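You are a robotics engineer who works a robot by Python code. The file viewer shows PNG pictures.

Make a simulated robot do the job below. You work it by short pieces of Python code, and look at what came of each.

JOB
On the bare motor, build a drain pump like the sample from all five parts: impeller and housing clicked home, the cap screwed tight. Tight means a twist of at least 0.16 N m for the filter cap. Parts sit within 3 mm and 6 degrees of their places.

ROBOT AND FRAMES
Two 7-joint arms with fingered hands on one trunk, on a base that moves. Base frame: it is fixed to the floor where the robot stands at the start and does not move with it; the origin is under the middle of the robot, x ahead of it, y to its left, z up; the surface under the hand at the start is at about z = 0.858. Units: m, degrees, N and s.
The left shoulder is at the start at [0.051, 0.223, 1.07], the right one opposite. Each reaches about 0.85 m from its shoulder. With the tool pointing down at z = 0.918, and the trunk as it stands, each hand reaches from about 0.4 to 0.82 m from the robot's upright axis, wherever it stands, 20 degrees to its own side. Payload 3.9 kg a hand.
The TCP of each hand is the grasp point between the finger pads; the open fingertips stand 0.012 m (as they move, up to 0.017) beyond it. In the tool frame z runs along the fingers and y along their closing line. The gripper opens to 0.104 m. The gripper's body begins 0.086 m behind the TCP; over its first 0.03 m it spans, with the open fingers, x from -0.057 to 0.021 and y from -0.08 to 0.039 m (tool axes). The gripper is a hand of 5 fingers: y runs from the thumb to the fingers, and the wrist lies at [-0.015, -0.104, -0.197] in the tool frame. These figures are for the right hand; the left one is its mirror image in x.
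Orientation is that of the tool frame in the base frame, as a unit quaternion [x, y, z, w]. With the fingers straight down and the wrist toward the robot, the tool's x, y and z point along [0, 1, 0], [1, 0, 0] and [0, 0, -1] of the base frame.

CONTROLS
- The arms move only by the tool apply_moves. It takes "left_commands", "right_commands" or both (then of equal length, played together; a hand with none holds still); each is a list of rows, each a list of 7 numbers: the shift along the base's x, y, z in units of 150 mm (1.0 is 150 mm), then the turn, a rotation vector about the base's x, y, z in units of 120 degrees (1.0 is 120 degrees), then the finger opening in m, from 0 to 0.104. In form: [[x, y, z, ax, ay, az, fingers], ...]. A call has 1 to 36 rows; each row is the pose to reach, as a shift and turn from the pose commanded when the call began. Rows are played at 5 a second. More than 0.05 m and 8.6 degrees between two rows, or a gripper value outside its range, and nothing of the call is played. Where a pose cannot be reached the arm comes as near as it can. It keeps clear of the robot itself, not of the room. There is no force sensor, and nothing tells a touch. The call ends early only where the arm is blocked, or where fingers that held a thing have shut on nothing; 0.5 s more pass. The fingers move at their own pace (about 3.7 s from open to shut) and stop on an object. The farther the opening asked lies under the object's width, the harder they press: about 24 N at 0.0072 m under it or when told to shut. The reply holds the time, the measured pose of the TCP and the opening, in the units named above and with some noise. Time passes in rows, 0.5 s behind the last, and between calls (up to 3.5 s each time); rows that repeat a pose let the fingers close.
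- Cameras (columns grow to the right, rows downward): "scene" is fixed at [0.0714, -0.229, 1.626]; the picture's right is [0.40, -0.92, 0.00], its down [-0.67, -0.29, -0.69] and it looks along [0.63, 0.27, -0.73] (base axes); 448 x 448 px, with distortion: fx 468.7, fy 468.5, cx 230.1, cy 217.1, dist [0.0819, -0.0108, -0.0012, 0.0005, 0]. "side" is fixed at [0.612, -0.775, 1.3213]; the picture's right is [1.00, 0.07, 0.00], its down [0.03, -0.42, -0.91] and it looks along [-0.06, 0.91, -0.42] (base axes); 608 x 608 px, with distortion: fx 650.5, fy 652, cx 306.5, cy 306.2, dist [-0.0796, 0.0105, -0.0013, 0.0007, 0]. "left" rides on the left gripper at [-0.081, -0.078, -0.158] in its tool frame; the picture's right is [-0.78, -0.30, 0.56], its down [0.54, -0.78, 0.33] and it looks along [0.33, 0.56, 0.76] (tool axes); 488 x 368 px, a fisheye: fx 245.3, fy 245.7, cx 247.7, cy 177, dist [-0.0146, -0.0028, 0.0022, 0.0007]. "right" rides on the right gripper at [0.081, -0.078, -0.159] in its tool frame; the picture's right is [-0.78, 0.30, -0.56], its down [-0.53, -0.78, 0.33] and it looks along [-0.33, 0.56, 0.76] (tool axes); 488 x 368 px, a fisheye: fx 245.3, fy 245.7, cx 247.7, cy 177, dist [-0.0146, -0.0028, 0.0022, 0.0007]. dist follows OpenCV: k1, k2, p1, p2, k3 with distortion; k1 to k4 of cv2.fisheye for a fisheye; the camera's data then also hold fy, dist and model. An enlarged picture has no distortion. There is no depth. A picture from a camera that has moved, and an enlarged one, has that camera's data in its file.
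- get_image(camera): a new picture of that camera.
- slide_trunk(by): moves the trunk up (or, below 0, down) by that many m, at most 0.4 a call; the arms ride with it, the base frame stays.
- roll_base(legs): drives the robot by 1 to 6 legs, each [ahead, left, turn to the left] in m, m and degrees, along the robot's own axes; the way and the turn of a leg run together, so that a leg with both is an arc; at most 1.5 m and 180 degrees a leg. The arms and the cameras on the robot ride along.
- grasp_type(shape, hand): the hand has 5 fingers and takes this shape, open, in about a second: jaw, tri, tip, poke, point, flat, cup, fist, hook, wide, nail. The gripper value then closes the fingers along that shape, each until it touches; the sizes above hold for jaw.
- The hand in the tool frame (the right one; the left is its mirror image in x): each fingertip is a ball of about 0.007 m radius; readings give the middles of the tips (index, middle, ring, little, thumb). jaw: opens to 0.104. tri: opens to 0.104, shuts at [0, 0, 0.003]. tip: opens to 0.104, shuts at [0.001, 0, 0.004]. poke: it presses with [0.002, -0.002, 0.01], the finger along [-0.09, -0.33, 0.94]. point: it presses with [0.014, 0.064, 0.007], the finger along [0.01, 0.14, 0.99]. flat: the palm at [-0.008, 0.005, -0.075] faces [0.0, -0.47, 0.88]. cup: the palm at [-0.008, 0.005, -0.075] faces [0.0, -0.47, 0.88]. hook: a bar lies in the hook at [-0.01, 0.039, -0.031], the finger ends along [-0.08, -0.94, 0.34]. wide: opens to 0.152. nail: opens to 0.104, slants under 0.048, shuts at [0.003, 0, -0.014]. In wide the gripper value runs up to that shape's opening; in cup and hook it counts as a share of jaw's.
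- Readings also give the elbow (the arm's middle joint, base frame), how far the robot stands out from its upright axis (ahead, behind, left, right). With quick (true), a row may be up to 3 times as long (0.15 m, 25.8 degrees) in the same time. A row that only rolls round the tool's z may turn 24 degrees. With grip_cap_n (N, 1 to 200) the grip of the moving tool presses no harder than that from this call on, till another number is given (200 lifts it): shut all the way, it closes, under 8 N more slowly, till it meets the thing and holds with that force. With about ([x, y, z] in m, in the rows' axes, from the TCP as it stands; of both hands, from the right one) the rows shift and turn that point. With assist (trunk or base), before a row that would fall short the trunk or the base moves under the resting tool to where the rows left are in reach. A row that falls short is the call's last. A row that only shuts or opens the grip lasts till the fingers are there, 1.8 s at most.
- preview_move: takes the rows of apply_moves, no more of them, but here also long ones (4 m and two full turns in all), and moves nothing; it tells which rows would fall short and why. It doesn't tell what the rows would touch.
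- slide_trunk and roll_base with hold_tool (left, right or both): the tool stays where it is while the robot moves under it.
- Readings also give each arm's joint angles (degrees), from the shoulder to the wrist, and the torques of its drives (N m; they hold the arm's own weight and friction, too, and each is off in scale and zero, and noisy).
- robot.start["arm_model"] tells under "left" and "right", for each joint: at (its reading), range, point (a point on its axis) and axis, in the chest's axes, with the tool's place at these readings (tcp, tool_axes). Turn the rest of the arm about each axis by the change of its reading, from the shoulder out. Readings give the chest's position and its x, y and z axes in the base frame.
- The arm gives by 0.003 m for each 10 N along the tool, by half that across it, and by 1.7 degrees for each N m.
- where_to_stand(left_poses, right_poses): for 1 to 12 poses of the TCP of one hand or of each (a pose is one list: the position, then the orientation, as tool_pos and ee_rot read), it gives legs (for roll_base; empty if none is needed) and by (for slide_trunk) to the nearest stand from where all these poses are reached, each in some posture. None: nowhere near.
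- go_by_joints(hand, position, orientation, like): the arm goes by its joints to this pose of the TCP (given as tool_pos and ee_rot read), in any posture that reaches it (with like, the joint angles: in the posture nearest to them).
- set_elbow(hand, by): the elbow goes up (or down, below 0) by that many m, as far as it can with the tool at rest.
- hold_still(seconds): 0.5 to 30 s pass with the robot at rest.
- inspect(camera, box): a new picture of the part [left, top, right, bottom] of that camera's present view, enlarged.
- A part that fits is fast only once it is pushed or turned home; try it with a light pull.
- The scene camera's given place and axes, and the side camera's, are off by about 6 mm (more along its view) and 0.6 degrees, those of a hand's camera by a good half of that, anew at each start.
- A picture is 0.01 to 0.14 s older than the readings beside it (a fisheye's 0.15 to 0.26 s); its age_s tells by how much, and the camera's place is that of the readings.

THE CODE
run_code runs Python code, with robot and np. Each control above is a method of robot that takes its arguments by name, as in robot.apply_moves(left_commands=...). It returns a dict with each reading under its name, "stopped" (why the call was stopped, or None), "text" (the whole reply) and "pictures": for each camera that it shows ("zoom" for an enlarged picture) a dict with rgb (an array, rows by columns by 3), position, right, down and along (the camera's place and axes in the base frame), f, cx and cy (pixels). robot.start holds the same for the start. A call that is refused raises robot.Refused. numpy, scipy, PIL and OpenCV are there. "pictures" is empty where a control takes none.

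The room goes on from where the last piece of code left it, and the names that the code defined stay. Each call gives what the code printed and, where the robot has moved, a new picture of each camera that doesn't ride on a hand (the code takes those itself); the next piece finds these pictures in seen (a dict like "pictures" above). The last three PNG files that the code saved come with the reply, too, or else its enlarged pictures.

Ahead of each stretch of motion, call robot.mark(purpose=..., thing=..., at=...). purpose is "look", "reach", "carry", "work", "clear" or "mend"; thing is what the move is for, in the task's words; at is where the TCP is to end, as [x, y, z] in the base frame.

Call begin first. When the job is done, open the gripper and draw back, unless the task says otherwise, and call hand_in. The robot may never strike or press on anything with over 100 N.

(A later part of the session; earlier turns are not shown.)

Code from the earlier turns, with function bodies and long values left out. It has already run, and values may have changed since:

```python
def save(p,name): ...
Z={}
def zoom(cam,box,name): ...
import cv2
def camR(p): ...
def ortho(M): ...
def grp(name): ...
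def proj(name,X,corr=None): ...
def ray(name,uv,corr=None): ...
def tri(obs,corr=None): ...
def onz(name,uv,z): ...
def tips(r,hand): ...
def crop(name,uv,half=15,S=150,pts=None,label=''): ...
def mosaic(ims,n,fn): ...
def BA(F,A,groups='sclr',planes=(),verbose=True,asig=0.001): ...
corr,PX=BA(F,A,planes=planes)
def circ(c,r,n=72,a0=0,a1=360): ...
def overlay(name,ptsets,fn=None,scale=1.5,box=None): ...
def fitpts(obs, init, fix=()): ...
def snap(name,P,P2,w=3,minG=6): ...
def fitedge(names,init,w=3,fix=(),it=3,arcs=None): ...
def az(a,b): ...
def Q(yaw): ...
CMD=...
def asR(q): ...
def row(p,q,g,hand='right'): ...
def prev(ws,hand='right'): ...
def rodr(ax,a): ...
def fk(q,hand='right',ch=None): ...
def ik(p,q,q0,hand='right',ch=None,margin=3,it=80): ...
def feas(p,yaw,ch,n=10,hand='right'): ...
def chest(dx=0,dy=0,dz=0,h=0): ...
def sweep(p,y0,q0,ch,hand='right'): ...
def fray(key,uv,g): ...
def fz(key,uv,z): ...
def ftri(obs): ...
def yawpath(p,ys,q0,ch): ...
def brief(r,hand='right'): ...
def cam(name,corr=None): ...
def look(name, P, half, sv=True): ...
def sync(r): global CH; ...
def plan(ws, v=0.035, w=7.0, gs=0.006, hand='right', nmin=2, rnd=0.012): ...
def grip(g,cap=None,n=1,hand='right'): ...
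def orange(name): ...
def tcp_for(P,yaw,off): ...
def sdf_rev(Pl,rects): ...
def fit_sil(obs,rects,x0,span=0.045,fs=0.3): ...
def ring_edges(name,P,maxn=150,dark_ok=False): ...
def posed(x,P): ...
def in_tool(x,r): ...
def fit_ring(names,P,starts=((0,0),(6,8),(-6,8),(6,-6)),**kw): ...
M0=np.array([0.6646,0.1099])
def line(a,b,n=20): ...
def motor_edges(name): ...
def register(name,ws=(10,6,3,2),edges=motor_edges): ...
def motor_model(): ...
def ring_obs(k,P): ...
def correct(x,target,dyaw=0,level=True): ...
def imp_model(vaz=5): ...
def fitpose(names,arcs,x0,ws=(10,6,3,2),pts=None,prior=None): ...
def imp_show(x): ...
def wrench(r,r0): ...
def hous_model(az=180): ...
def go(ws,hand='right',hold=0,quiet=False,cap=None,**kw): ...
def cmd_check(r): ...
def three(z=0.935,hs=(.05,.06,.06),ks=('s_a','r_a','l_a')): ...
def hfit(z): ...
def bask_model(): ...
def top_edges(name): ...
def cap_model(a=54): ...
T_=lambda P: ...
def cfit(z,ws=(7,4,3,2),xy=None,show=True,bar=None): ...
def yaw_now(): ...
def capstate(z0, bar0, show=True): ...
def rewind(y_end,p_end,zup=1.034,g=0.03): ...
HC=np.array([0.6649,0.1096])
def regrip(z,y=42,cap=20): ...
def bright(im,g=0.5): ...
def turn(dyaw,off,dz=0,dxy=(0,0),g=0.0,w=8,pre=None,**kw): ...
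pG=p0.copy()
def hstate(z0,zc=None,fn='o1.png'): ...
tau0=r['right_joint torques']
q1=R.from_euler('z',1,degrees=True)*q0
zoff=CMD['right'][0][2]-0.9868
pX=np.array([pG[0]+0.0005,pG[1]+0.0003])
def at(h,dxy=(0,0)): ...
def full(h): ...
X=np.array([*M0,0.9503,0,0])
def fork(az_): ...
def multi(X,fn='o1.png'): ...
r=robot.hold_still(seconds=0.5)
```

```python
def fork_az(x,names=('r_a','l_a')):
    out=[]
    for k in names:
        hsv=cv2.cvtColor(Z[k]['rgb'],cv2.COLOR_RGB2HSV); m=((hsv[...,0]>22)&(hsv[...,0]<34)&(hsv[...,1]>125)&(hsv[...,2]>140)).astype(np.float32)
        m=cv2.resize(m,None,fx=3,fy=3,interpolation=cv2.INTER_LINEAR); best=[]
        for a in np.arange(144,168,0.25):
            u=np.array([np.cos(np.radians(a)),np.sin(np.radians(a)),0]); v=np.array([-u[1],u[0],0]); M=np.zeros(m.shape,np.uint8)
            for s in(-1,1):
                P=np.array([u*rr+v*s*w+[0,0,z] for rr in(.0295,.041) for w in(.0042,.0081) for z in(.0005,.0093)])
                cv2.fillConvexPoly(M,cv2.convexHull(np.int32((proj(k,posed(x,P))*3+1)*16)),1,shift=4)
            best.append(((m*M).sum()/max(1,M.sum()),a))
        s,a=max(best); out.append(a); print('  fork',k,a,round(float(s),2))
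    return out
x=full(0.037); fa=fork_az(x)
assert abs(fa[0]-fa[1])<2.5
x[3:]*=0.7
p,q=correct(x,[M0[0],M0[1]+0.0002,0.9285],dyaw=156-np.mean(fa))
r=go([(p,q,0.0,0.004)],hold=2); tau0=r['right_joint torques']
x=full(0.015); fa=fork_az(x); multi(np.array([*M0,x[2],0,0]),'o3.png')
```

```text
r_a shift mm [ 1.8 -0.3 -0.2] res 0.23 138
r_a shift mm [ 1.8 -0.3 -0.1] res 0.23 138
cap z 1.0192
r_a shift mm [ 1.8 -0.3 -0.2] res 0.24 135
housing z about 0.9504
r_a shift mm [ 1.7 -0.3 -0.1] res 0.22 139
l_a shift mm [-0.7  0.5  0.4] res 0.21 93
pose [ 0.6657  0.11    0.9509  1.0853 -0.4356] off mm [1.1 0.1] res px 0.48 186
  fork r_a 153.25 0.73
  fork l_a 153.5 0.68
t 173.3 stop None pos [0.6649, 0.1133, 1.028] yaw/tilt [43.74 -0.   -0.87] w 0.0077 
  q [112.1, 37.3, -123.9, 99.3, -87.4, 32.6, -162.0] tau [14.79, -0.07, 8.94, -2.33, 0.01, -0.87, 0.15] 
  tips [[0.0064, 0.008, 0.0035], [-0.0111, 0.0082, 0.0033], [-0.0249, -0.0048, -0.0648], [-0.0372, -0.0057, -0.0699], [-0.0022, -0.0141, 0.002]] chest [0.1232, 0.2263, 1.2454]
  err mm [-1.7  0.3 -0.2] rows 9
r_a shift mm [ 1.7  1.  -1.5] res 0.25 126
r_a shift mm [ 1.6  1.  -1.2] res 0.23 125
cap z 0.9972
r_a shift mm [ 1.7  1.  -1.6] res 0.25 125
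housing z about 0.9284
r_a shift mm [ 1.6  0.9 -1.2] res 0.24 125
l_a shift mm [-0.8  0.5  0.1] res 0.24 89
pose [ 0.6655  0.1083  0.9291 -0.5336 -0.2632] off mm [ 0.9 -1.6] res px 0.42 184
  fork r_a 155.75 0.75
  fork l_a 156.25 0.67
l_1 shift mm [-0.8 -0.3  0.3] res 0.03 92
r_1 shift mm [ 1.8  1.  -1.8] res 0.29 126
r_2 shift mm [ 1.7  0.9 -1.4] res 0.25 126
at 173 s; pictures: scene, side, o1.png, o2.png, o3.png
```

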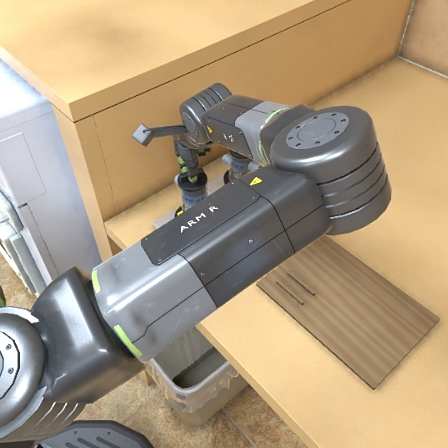

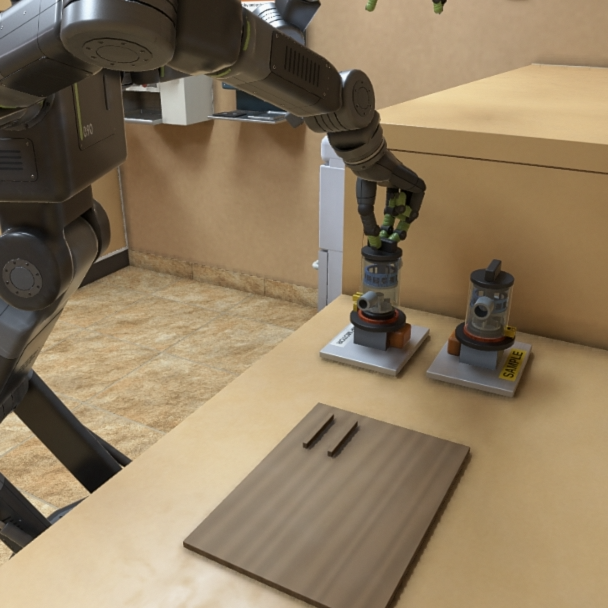

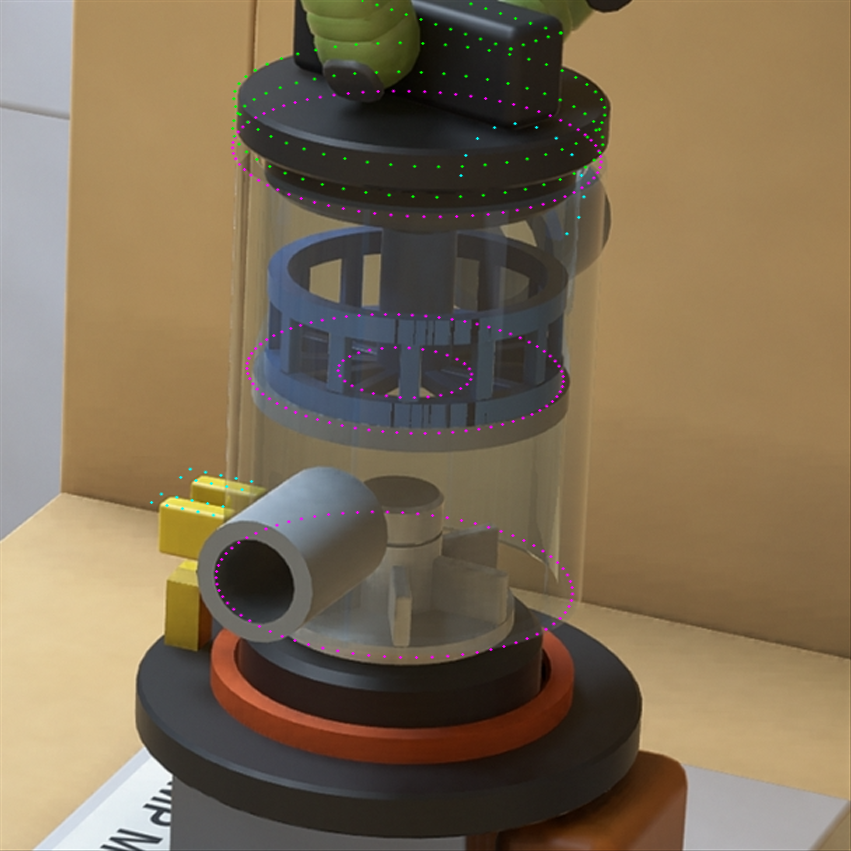

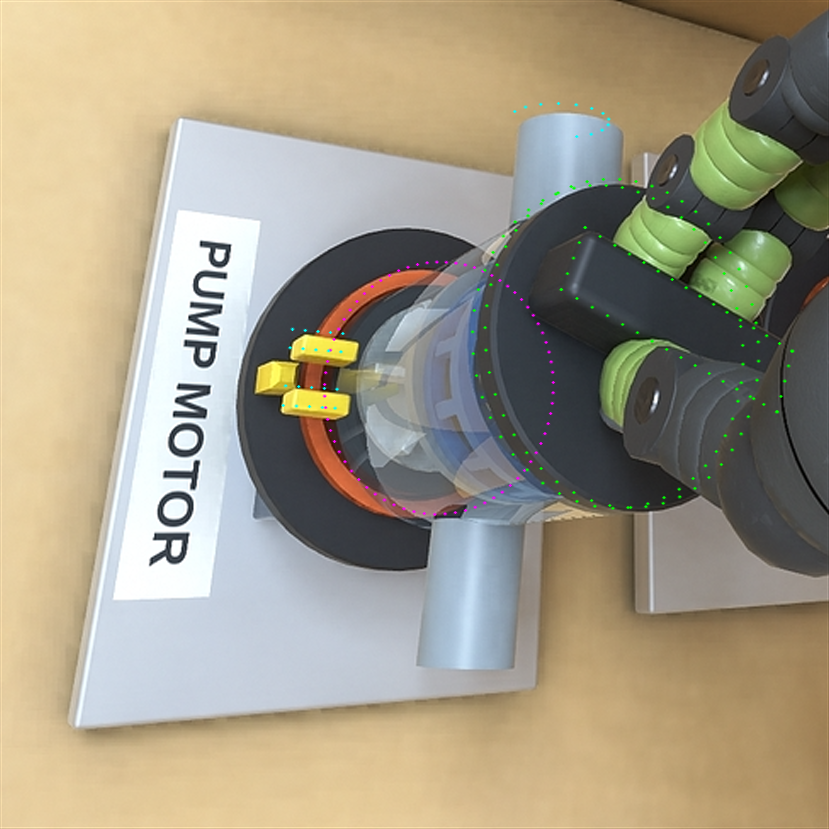

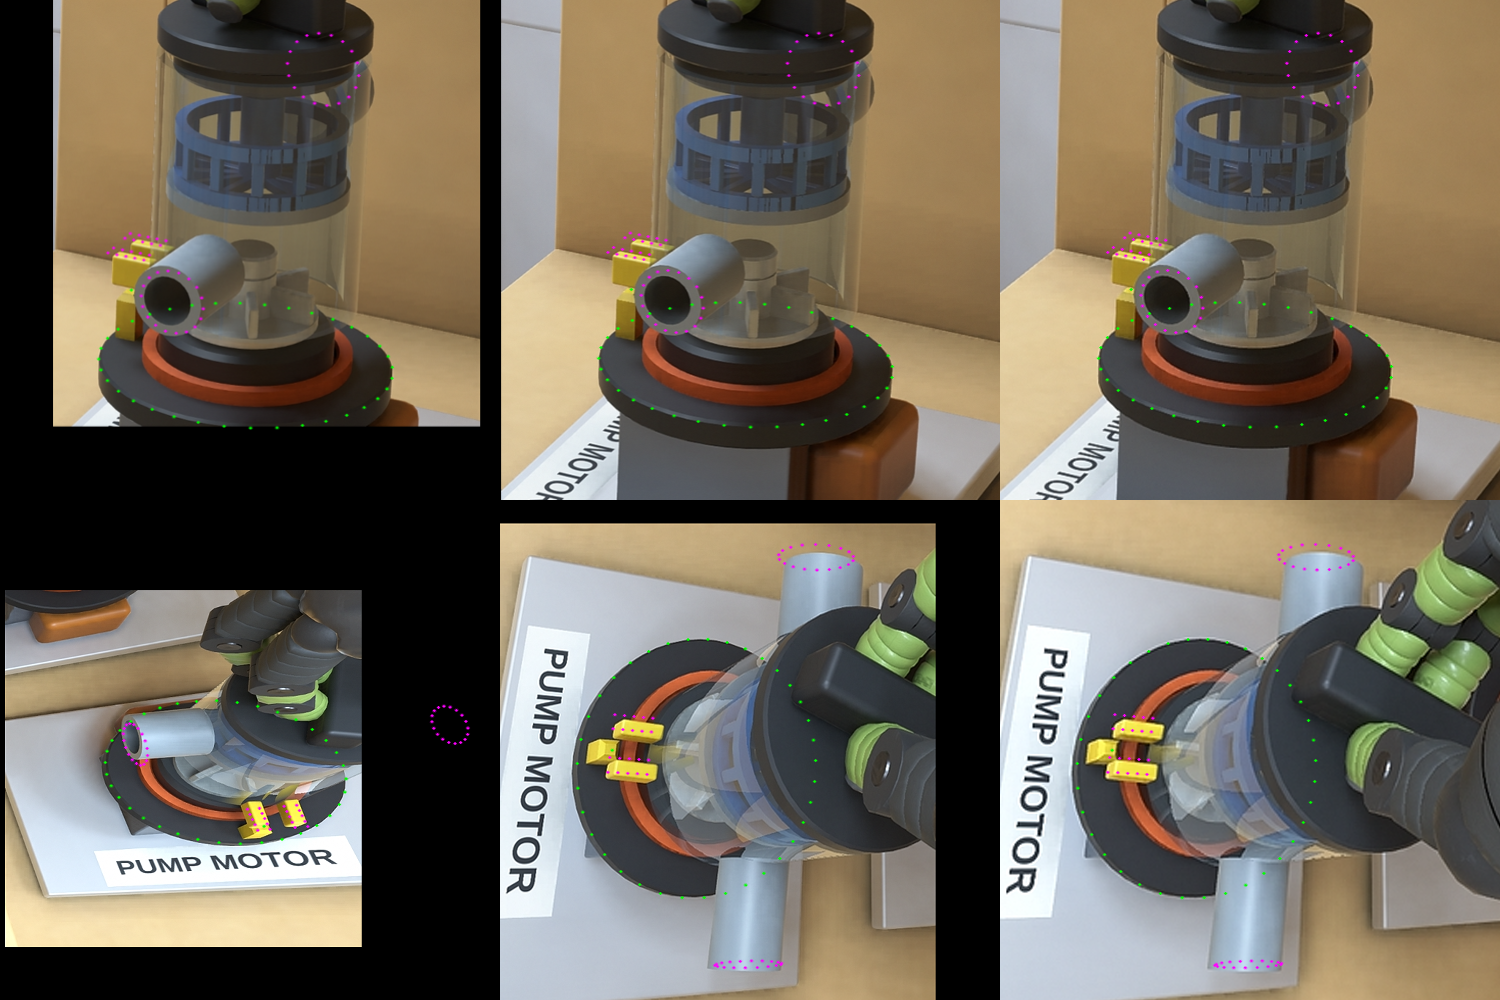

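```python
import io,contextlib
def qfull(h):
    b=io.StringIO()
    with contextlib.redirect_stdout(b): x=full(h)
    print('  ',[l for l in b.getvalue().split('\n') if l.startswith(('cap','pose'))]); return x
x[3]=-0.8
p,q1=correct(x,[M0[0]+0.0001,M0[1],0.9275])
pS=p+[0,0,0.9136-0.9275]   # commanded pose with the housing just at its seat
r=go([(p,q1,0.0,0.0015),(pS+[0,0,0.004],q1,0.0,0.0025)],hold=1); print('force',wrench(r,tau0)); x=qfull(0.004)
if x[2]<0.9195:
    robot.mark(purpose='work',thing='housing',at=[float(v) for v in pS])
    r=go([(pS+[0,0,-0.003],q1,0.0,0.0015)],hold=1); print('force',wrench(r,tau0)); x=qfull(0.001)
```

```text
t 175.5 stop None pos [0.6659, 0.1136, 1.0144] yaw/tilt [43.59  0.2  -0.17] w 0.0068 
  q [110.3, 37.3, -124.0, 98.7, -88.0, 31.2, -162.0] tau [15.14, -0.72, 8.31, -1.59, -0.12, -0.85, 0.18] 
  tips [[0.0096, 0.0028, 0.0031], [-0.0068, 0.0085, 0.0033], [-0.0249, -0.0048, -0.0648], [-0.0372, -0.0057, -0.0699], [-0.0078, -0.0154, 0.0027]] chest [0.1233, 0.2264, 1.2454]
  err mm [-0.4  0.4 -2.3] rows 8
force [-0.4  0.2 -0.3]
   ['cap z 0.9887', 'pose [ 0.6641  0.1074  0.9201 -1.6917  1.1814] off mm [-0.5 -2.5] res px 0.73 157']
at 176 s; pictures: scene, side, o1.png, o2.png
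```

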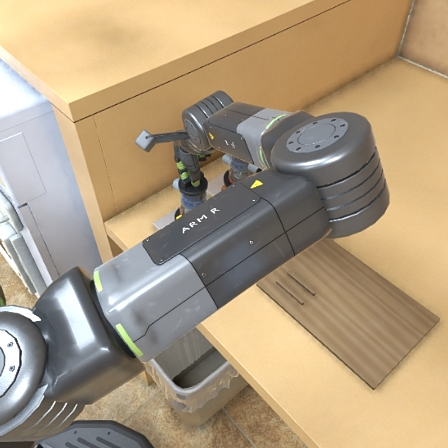

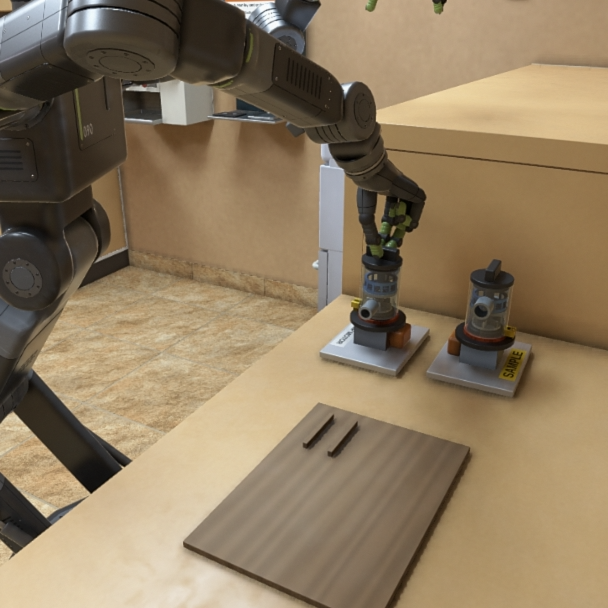

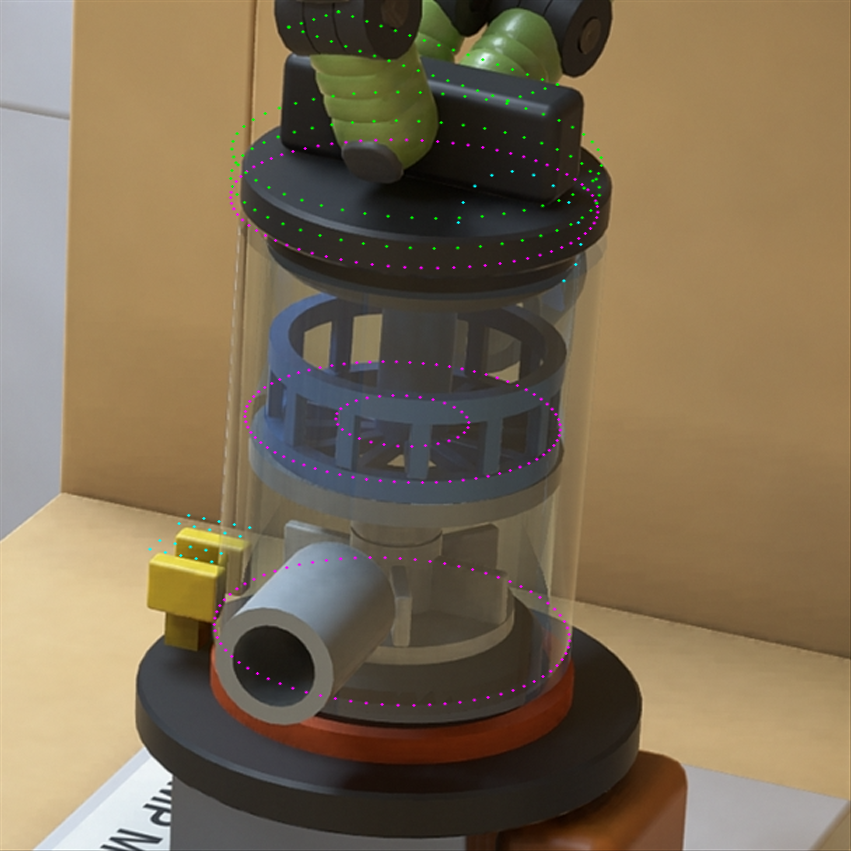

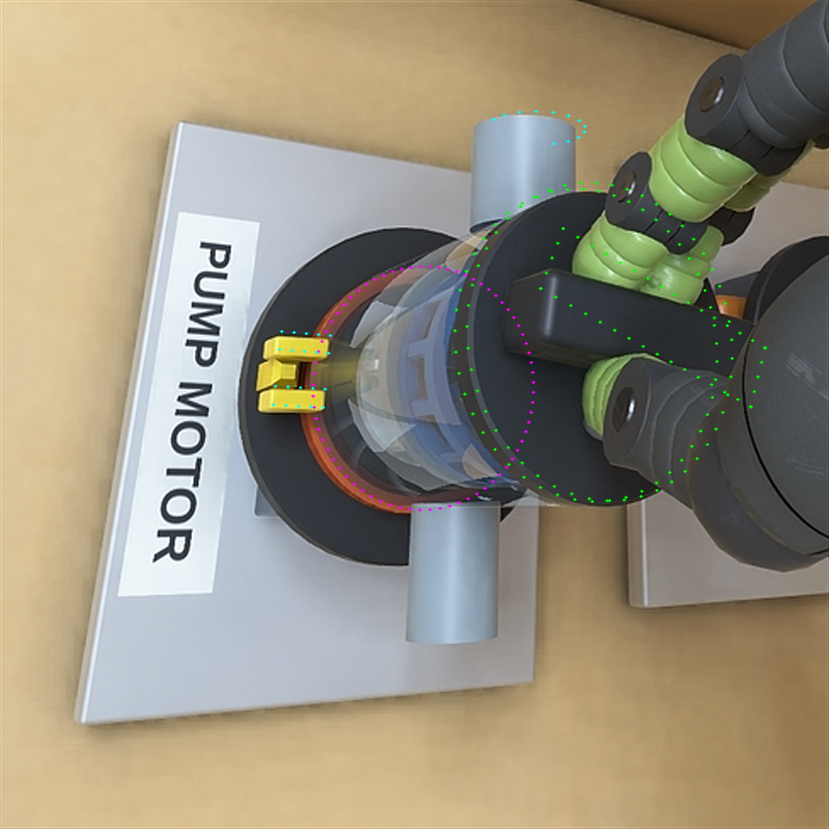

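```python
robot.mark(purpose='mend',thing='housing',at=[float(v) for v in pS])
r=go([(pS+[-0.001,0.0,0.002],q1,0.0,0.002)],quiet=True)
r=grip(0.026,n=1)
r=robot.hold_still(seconds=0.5); brief(r); tau0=r['right_joint torques']
x=qfull(0.001); fa=fork_az(x)
look('r_b',[*HC,1.0],0.05)
```

```text
t 178.2 stop None pos [0.6634, 0.1137, 1.0148] yaw/tilt [43.74  0.2  -0.17] w 0.0282 
  q [110.4, 37.3, -124.1, 99.1, -88.4, 31.1, -161.6] tau [14.2, -0.3, 8.14, -1.65, 0.0, -0.71, 0.19] 
  tips [[0.0081, 0.0198, 0.0041], [-0.0093, 0.0197, 0.0039], [-0.0247, -0.0068, -0.056], [-0.036, -0.0088, -0.0636], [-0.0002, -0.0216, 0.0034]] chest [0.1231, 0.2263, 1.2454]
t 178.7 stop None pos [0.6634, 0.1137, 1.0148] yaw/tilt [43.74  0.2  -0.17] w 0.0282 
  q [110.4, 37.3, -124.1, 99.1, -88.4, 31.1, -161.6] tau [14.23, -0.53, 7.88, -1.63, 0.03, -0.75, 0.16] 
  tips [[0.0081, 0.0198, 0.0041], [-0.0093, 0.0197, 0.0039], [-0.0247, -0.0068, -0.056], [-0.0356, -0.0078, -0.0624], [-0.0002, -0.0216, 0.0034]] chest [0.123, 0.2263, 1.2454]
   ['cap z 0.9835', 'pose [ 0.6644  0.1126  0.915   1.8451 -0.1111] off mm [-0.2  2.7] res px 0.51 180']
  fork r_a 158.5 0.77
  fork l_a 159.25 0.68
at 179 s; pictures: scene, side, o1.png, o2.png, r_b.png
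```

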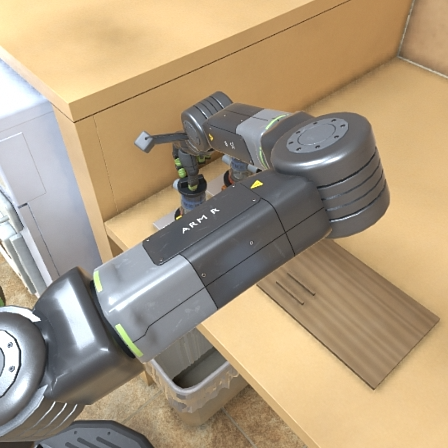

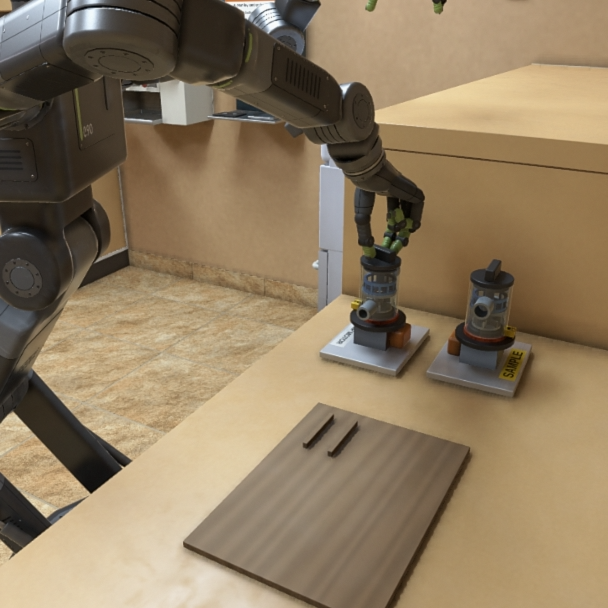

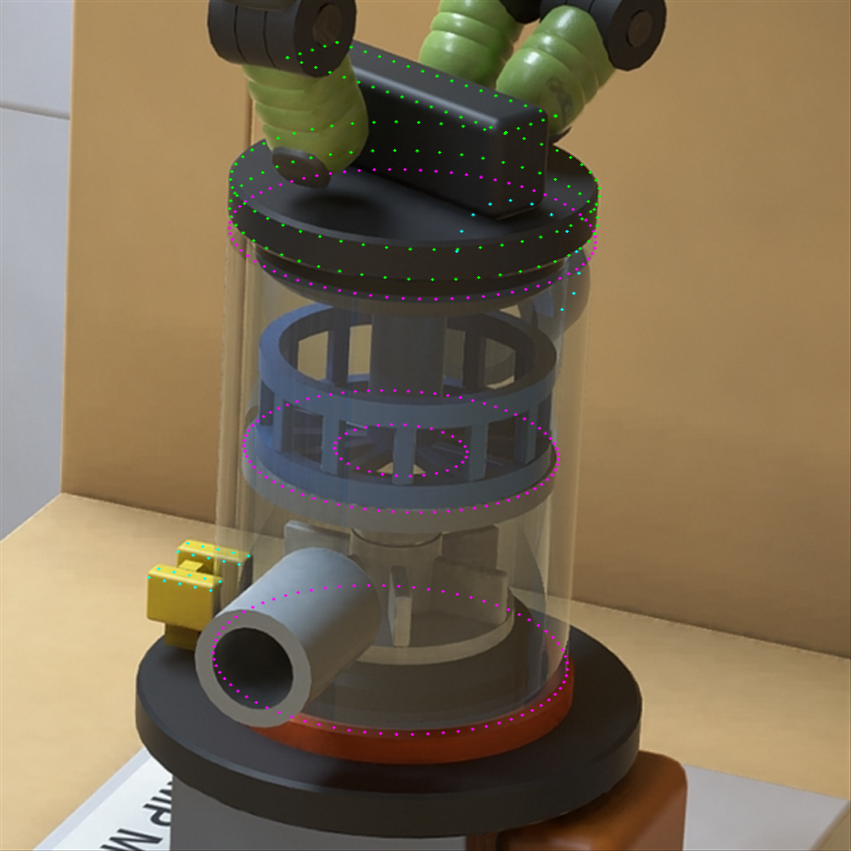

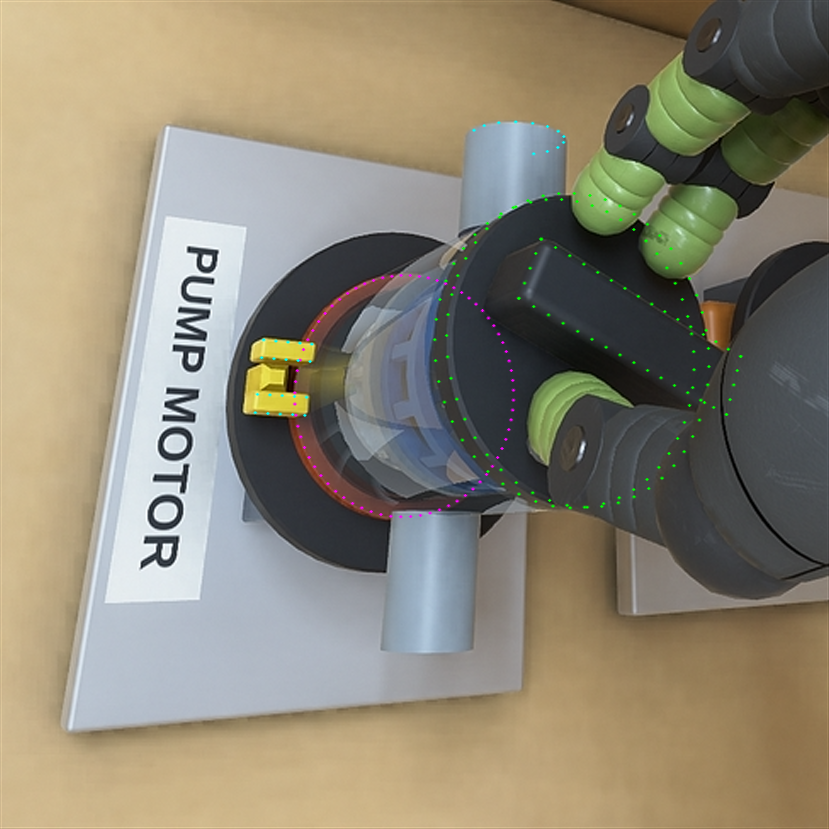

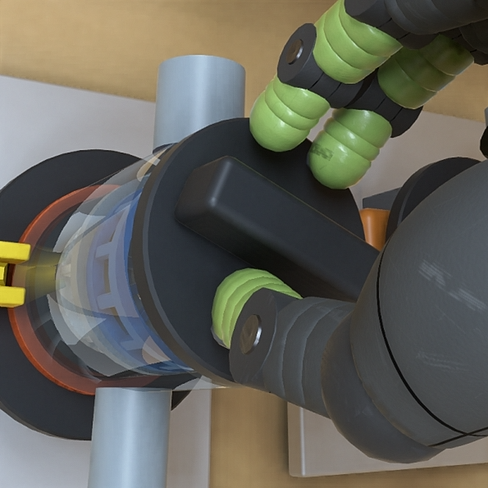

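```python
p0,q1,_=CMD['right']; pP=p0+[-0.0008,-0.0042,0]
robot.mark(purpose='work',thing='housing',at=[float(pP[0]),float(pP[1]),1.009])
def cz(z0=0.983):
    b=io.StringIO()
    with contextlib.redirect_stdout(b): z=hstate(z0-0.0688)
    print('   cap z',round(z,4)); return z
r=go([(pP+[0,0,-0.001],q1,0.026,0.003),(pP+[0,0,-0.011],q1,0.026,0.002)],hold=1); print('force',wrench(r,tau0)); z=cz()
```

```text
t 180.9 stop None pos [0.6632, 0.1106, 1.0099] yaw/tilt [4.359e+01 2.000e-02 2.600e-01] w 0.0249 
  q [109.7, 38.1, -124.1, 99.0, -88.9, 30.4, -162.1] tau [8.52, -0.14, 3.81, -0.04, -0.01, 0.7, -0.03] 
  tips [[0.0091, 0.0184, 0.0043], [-0.0077, 0.0195, 0.0039], [-0.0247, -0.0063, -0.0545], [-0.0356, -0.0078, -0.0624], [-0.0002, -0.0216, 0.0034]] chest [0.1209, 0.2277, 1.2456]
  err mm [-1.3  1.6  6.2] rows 9
force [ -1.6  -1.6 -10. ]
   cap z 0.983
at 181 s; pictures: scene, side, o1.png, o2.png
```

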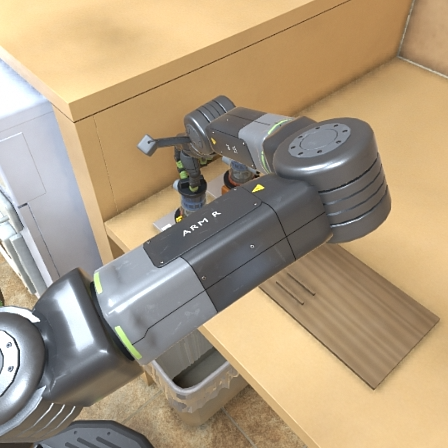

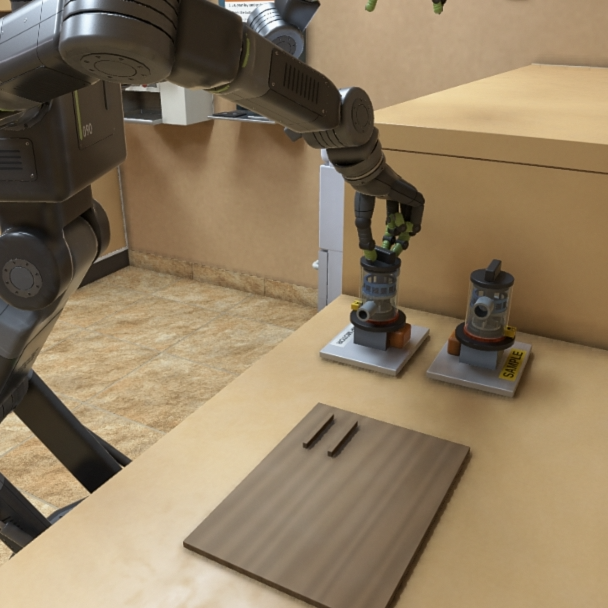

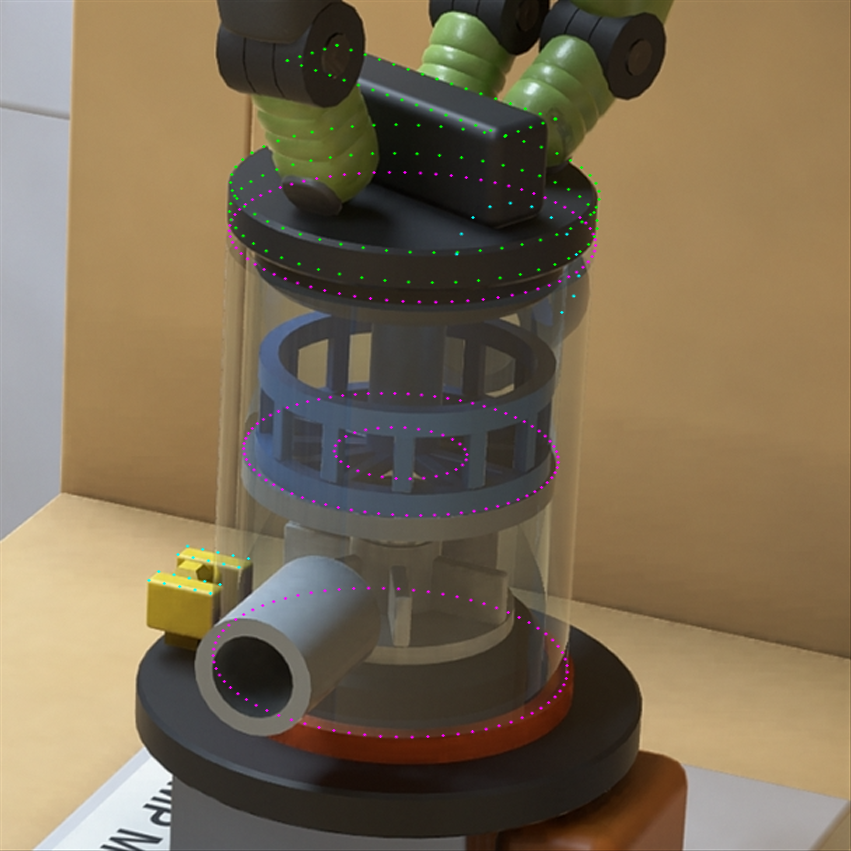

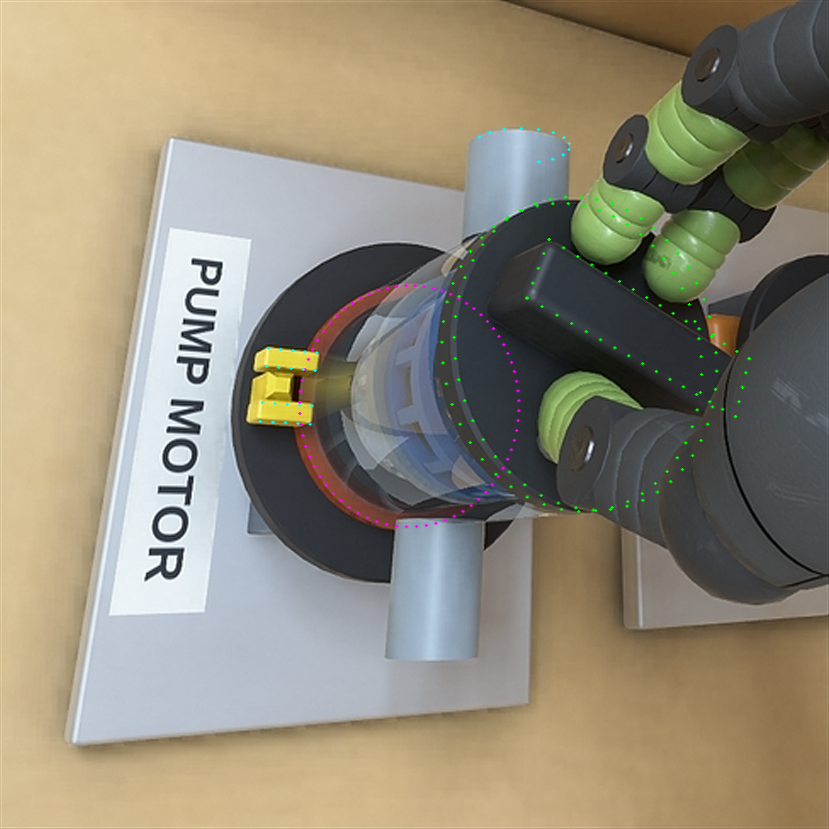

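```python
Z['s_10']=dict(Z['s_e'])
r=go([(pP+[0,0,-0.022],q1,0.026,0.002)],hold=1); print('force',wrench(r,tau0)); z=cz(); Z['s_25']=dict(Z['s_e'])
r=go([(pP+[0,0,-0.0015],q1,0.026,0.004)],hold=1); print('force',wrench(r,tau0)); z=cz()
mosaic([overlay(k,[],None,1.3,[90,60,470,600]) for k in('s_10','s_25','s_e')],3,'o3.png')
```

```text
t 183.1 stop None pos [0.6627, 0.1128, 1.0107] yaw/tilt [43.84  0.09 -0.21] w 0.0266 
  q [109.3, 37.4, -123.8, 98.2, -88.4, 30.9, -162.6] tau [-0.31, -2.97, -2.48, 1.27, 0.11, 1.59, -0.14] 
  tips [[0.0096, 0.0217, 0.0032], [-0.0077, 0.0195, 0.0039], [-0.0247, -0.0063, -0.0545], [-0.0356, -0.0078, -0.0624], [-0.0014, -0.0249, 0.0039]] chest [0.118, 0.2278, 1.2457]
  err mm [-1.8  3.8 18. ] rows 8
force [  2.1   3.3 -29.9]
   cap z 0.9819
t 185.1 stop None pos [0.6629, 0.1103, 1.0122] yaw/tilt [43.59  0.29 -0.38] w 0.0244 
  q [109.7, 38.2, -123.5, 99.1, -88.7, 31.5, -162.3] tau [14.37, -0.33, 8.24, -1.5, -0.02, -0.77, 0.19] 
  tips [[0.0098, 0.0205, 0.0039], [-0.0091, 0.0202, 0.0045], [-0.0247, -0.0063, -0.0545], [-0.0356, -0.0078, -0.0624], [0.0003, -0.0203, 0.0037]] chest [0.1226, 0.2269, 1.2454]
  err mm [-1.6  1.3 -1. ] rows 8
force [-0.2 -0.1  0.6]
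   cap z 0.9822
at 185 s; pictures: scene, side, o1.png, o2.png, o3.png
```

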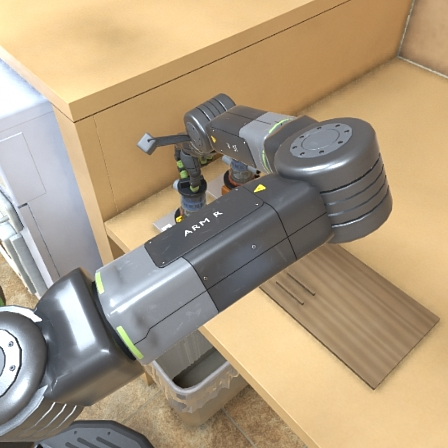

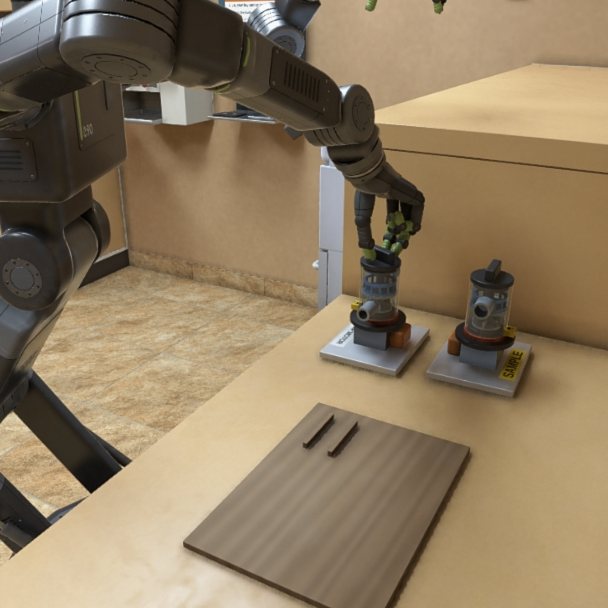

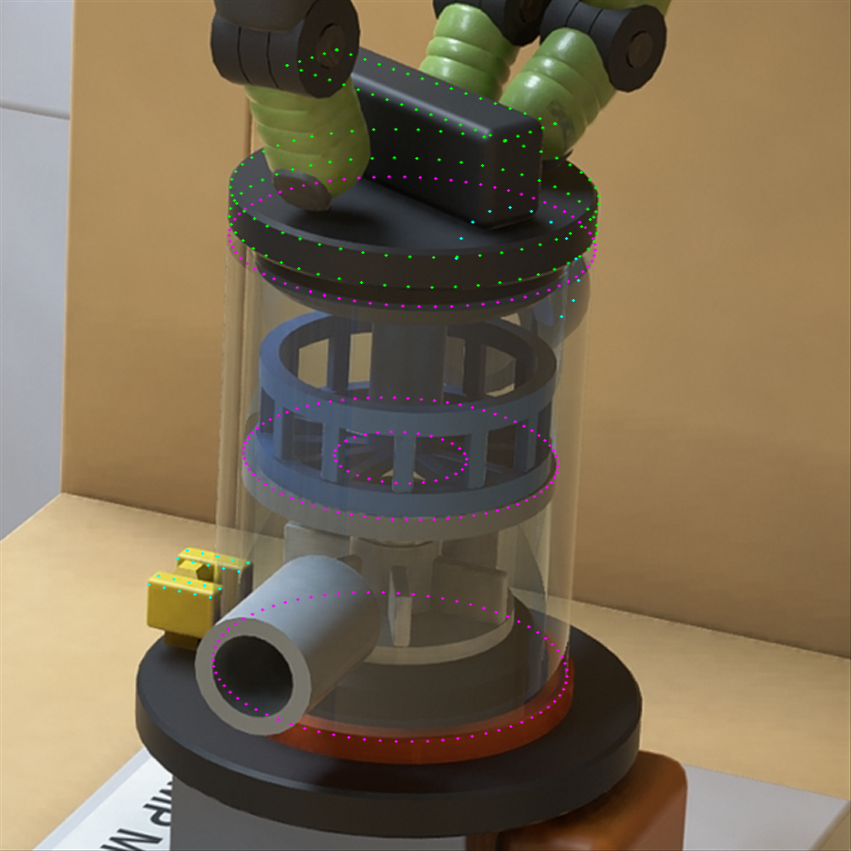

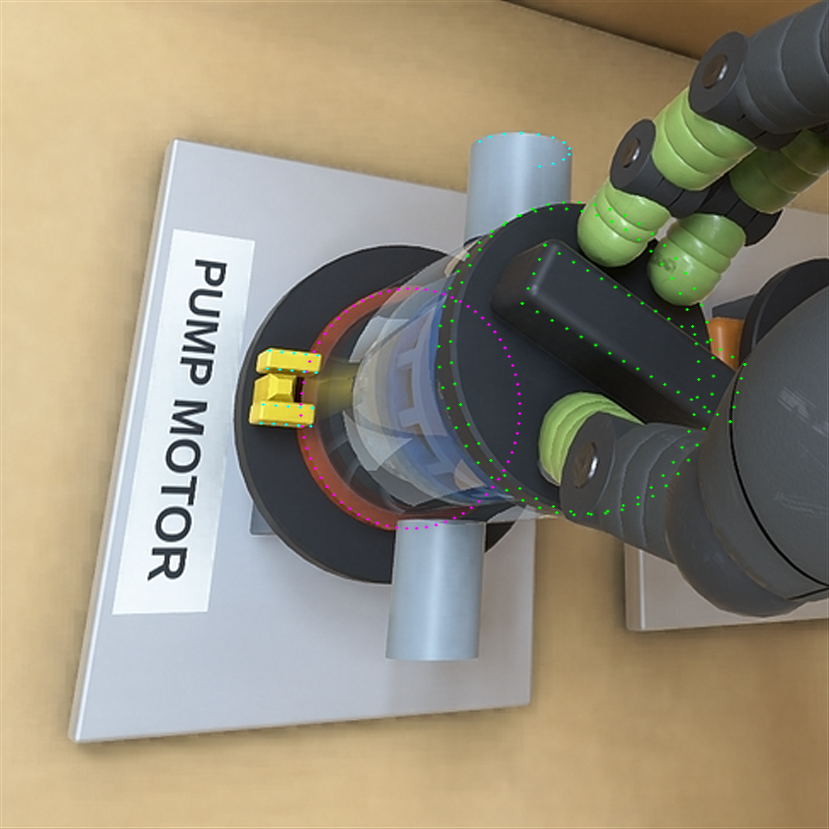

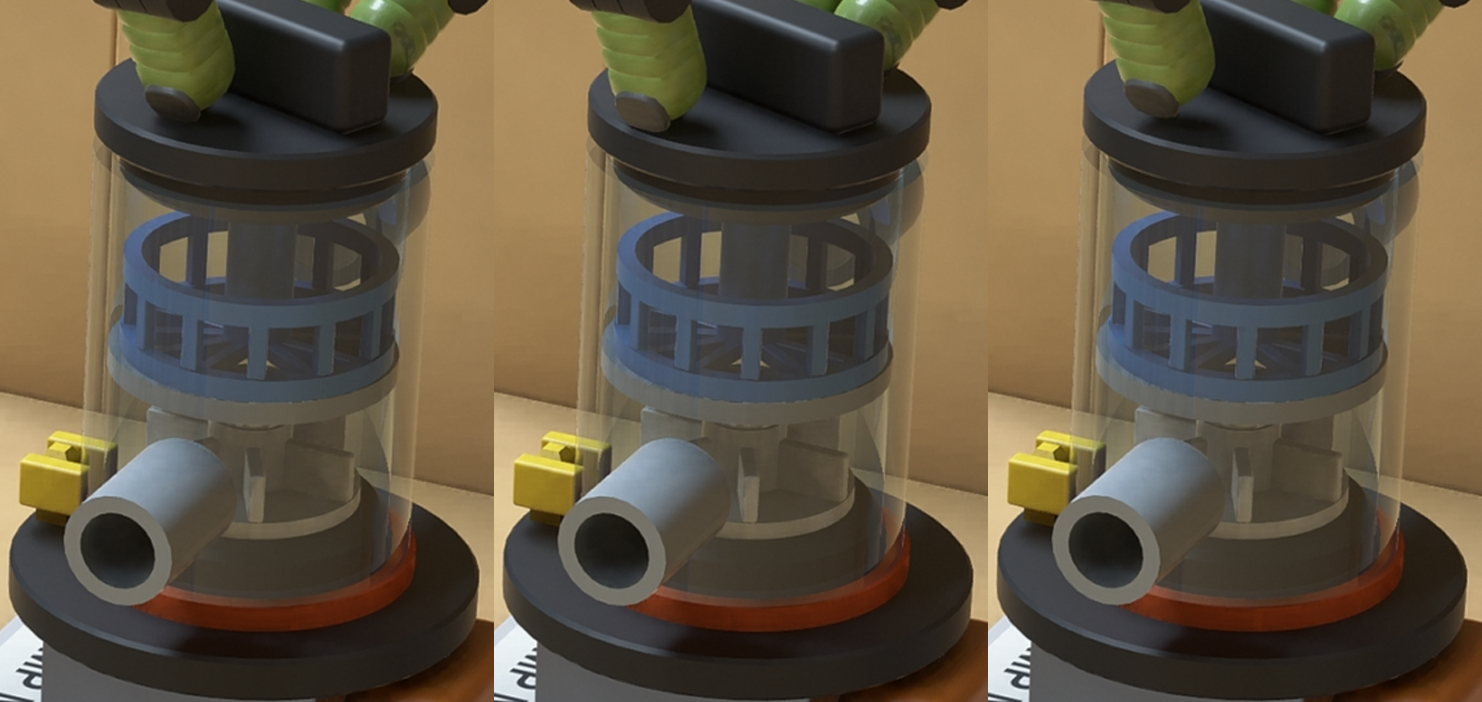

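```python
Z['s_home']=dict(Z['s_e'])
def seat(fn=None):
    # shift of the outlet and the ledge against the picture of the seated housing, in mm (right, up)
    look('s_e',[*M0,0.95],0.07,False); a=Z['s_home']['rgb']; b=Z['s_e']['rgb']; out=[]
    for x0,y0,x1,y1 in[(138,440,222,528),(104,388,180,440),(230,330,400,392)]:
        f=lambda im:cv2.resize(cv2.cvtColor(im,cv2.COLOR_RGB2GRAY),None,fx=3,fy=3,interpolation=cv2.INTER_CUBIC)
        m=cv2.matchTemplate(f(b[y0-20:y1+20,x0-20:x1+20]),f(a[y0:y1,x0:x1]),cv2.TM_CCOEFF_NORMED); _,s,_,l=cv2.minMaxLoc(m)
        out.append((round((l[0]-60)/3/4.47,1),round(-(l[1]-60)/3/4.47,1),round(s,2)))
    print('   outlet, fork, ledge shift',out); return out
robot.mark(purpose='work',thing='filter cap',at=[0.666,0.106,1.009])
q1=CMD['right'][1]
rows=[row(pP+[0,0,dz],q1,g) for dz,g in[(-.003,.022),(-.004,.017),(-.0045,.012),(-.005,0),(-.0055,0),(-.0065,0),(-.0075,0),(-.0085,0),(-.009,0)]]
r=robot.apply_moves(right_commands=[[float(v) for v in w] for w in rows],grip_cap_n=13); CMD['right']=[pP+[0,0,-.009],q1,0.0]; brief(r); print('force',wrench(r,tau0)); seat()
AX=np.array([0.6647,0.1077])
def off_for(c): p0,q0,_=CMD['right']; return q0.inv().apply([c[0]-p0[0],c[1]-p0[1],0])
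OFF=off_for(AX)
r=turn(-105,OFF,dz=-0.001,dxy=(0.0005,-0.0004))
seat(); capstate(0.9813,yaw_now()+94); overlay('s_e',[],'o1.png',1.2);
```

```text
t 187.6 stop None pos [0.6633, 0.1098, 1.0102] yaw/tilt [43.69  0.   -0.  ] w 0.014 
  q [109.2, 38.1, -123.5, 98.9, -89.3, 30.9, -162.0] tau [10.18, -0.97, 5.05, -0.15, -0.05, -0.08, 0.08] 
  tips [[0.0089, 0.0128, 0.0029], [-0.009, 0.0124, 0.0033], [-0.0252, -0.0051, -0.0654], [-0.0375, -0.0064, -0.0695], [-0.0003, -0.011, 0.0028]] chest [0.1207, 0.2272, 1.2452]
force [-0.   0.7 -8. ]
   outlet, fork, ledge shift [(1.3, -0.3, 0.98), (0.3, -0.4, 0.93), (0.4, -0.1, 0.96)]
t 190.9 stop None pos [0.6668, 0.11, 1.0081] yaw/tilt [-61.15  -0.44   0.11] w 0.0141 
  q [103.2, 14.7, -115.2, 88.2, -104.2, 93.7, -46.5] tau [10.88, 1.0, 5.14, -1.35, 0.57, 0.34, 0.06] 
  tips [[0.0089, 0.0128, 0.0029], [-0.009, 0.0124, 0.0033], [-0.0248, -0.0047, -0.0653], [-0.0375, -0.0064, -0.0695], [-0.0003, -0.011, 0.0028]] chest [0.1219, 0.2294, 1.2461]
  err mm [0.3 2.8 3.4] rows 15
   outlet, fork, ledge shift [(1.2, -0.4, 0.99), (0.4, -0.4, 0.93), (0.6, -0.1, 0.95)]
r_a shift mm [-0.5  0.3 -1.2] res 0.34 105
cap z 0.9816
at 191 s; pictures: scene, side, s_a.png, r_b.png, o1.png
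```

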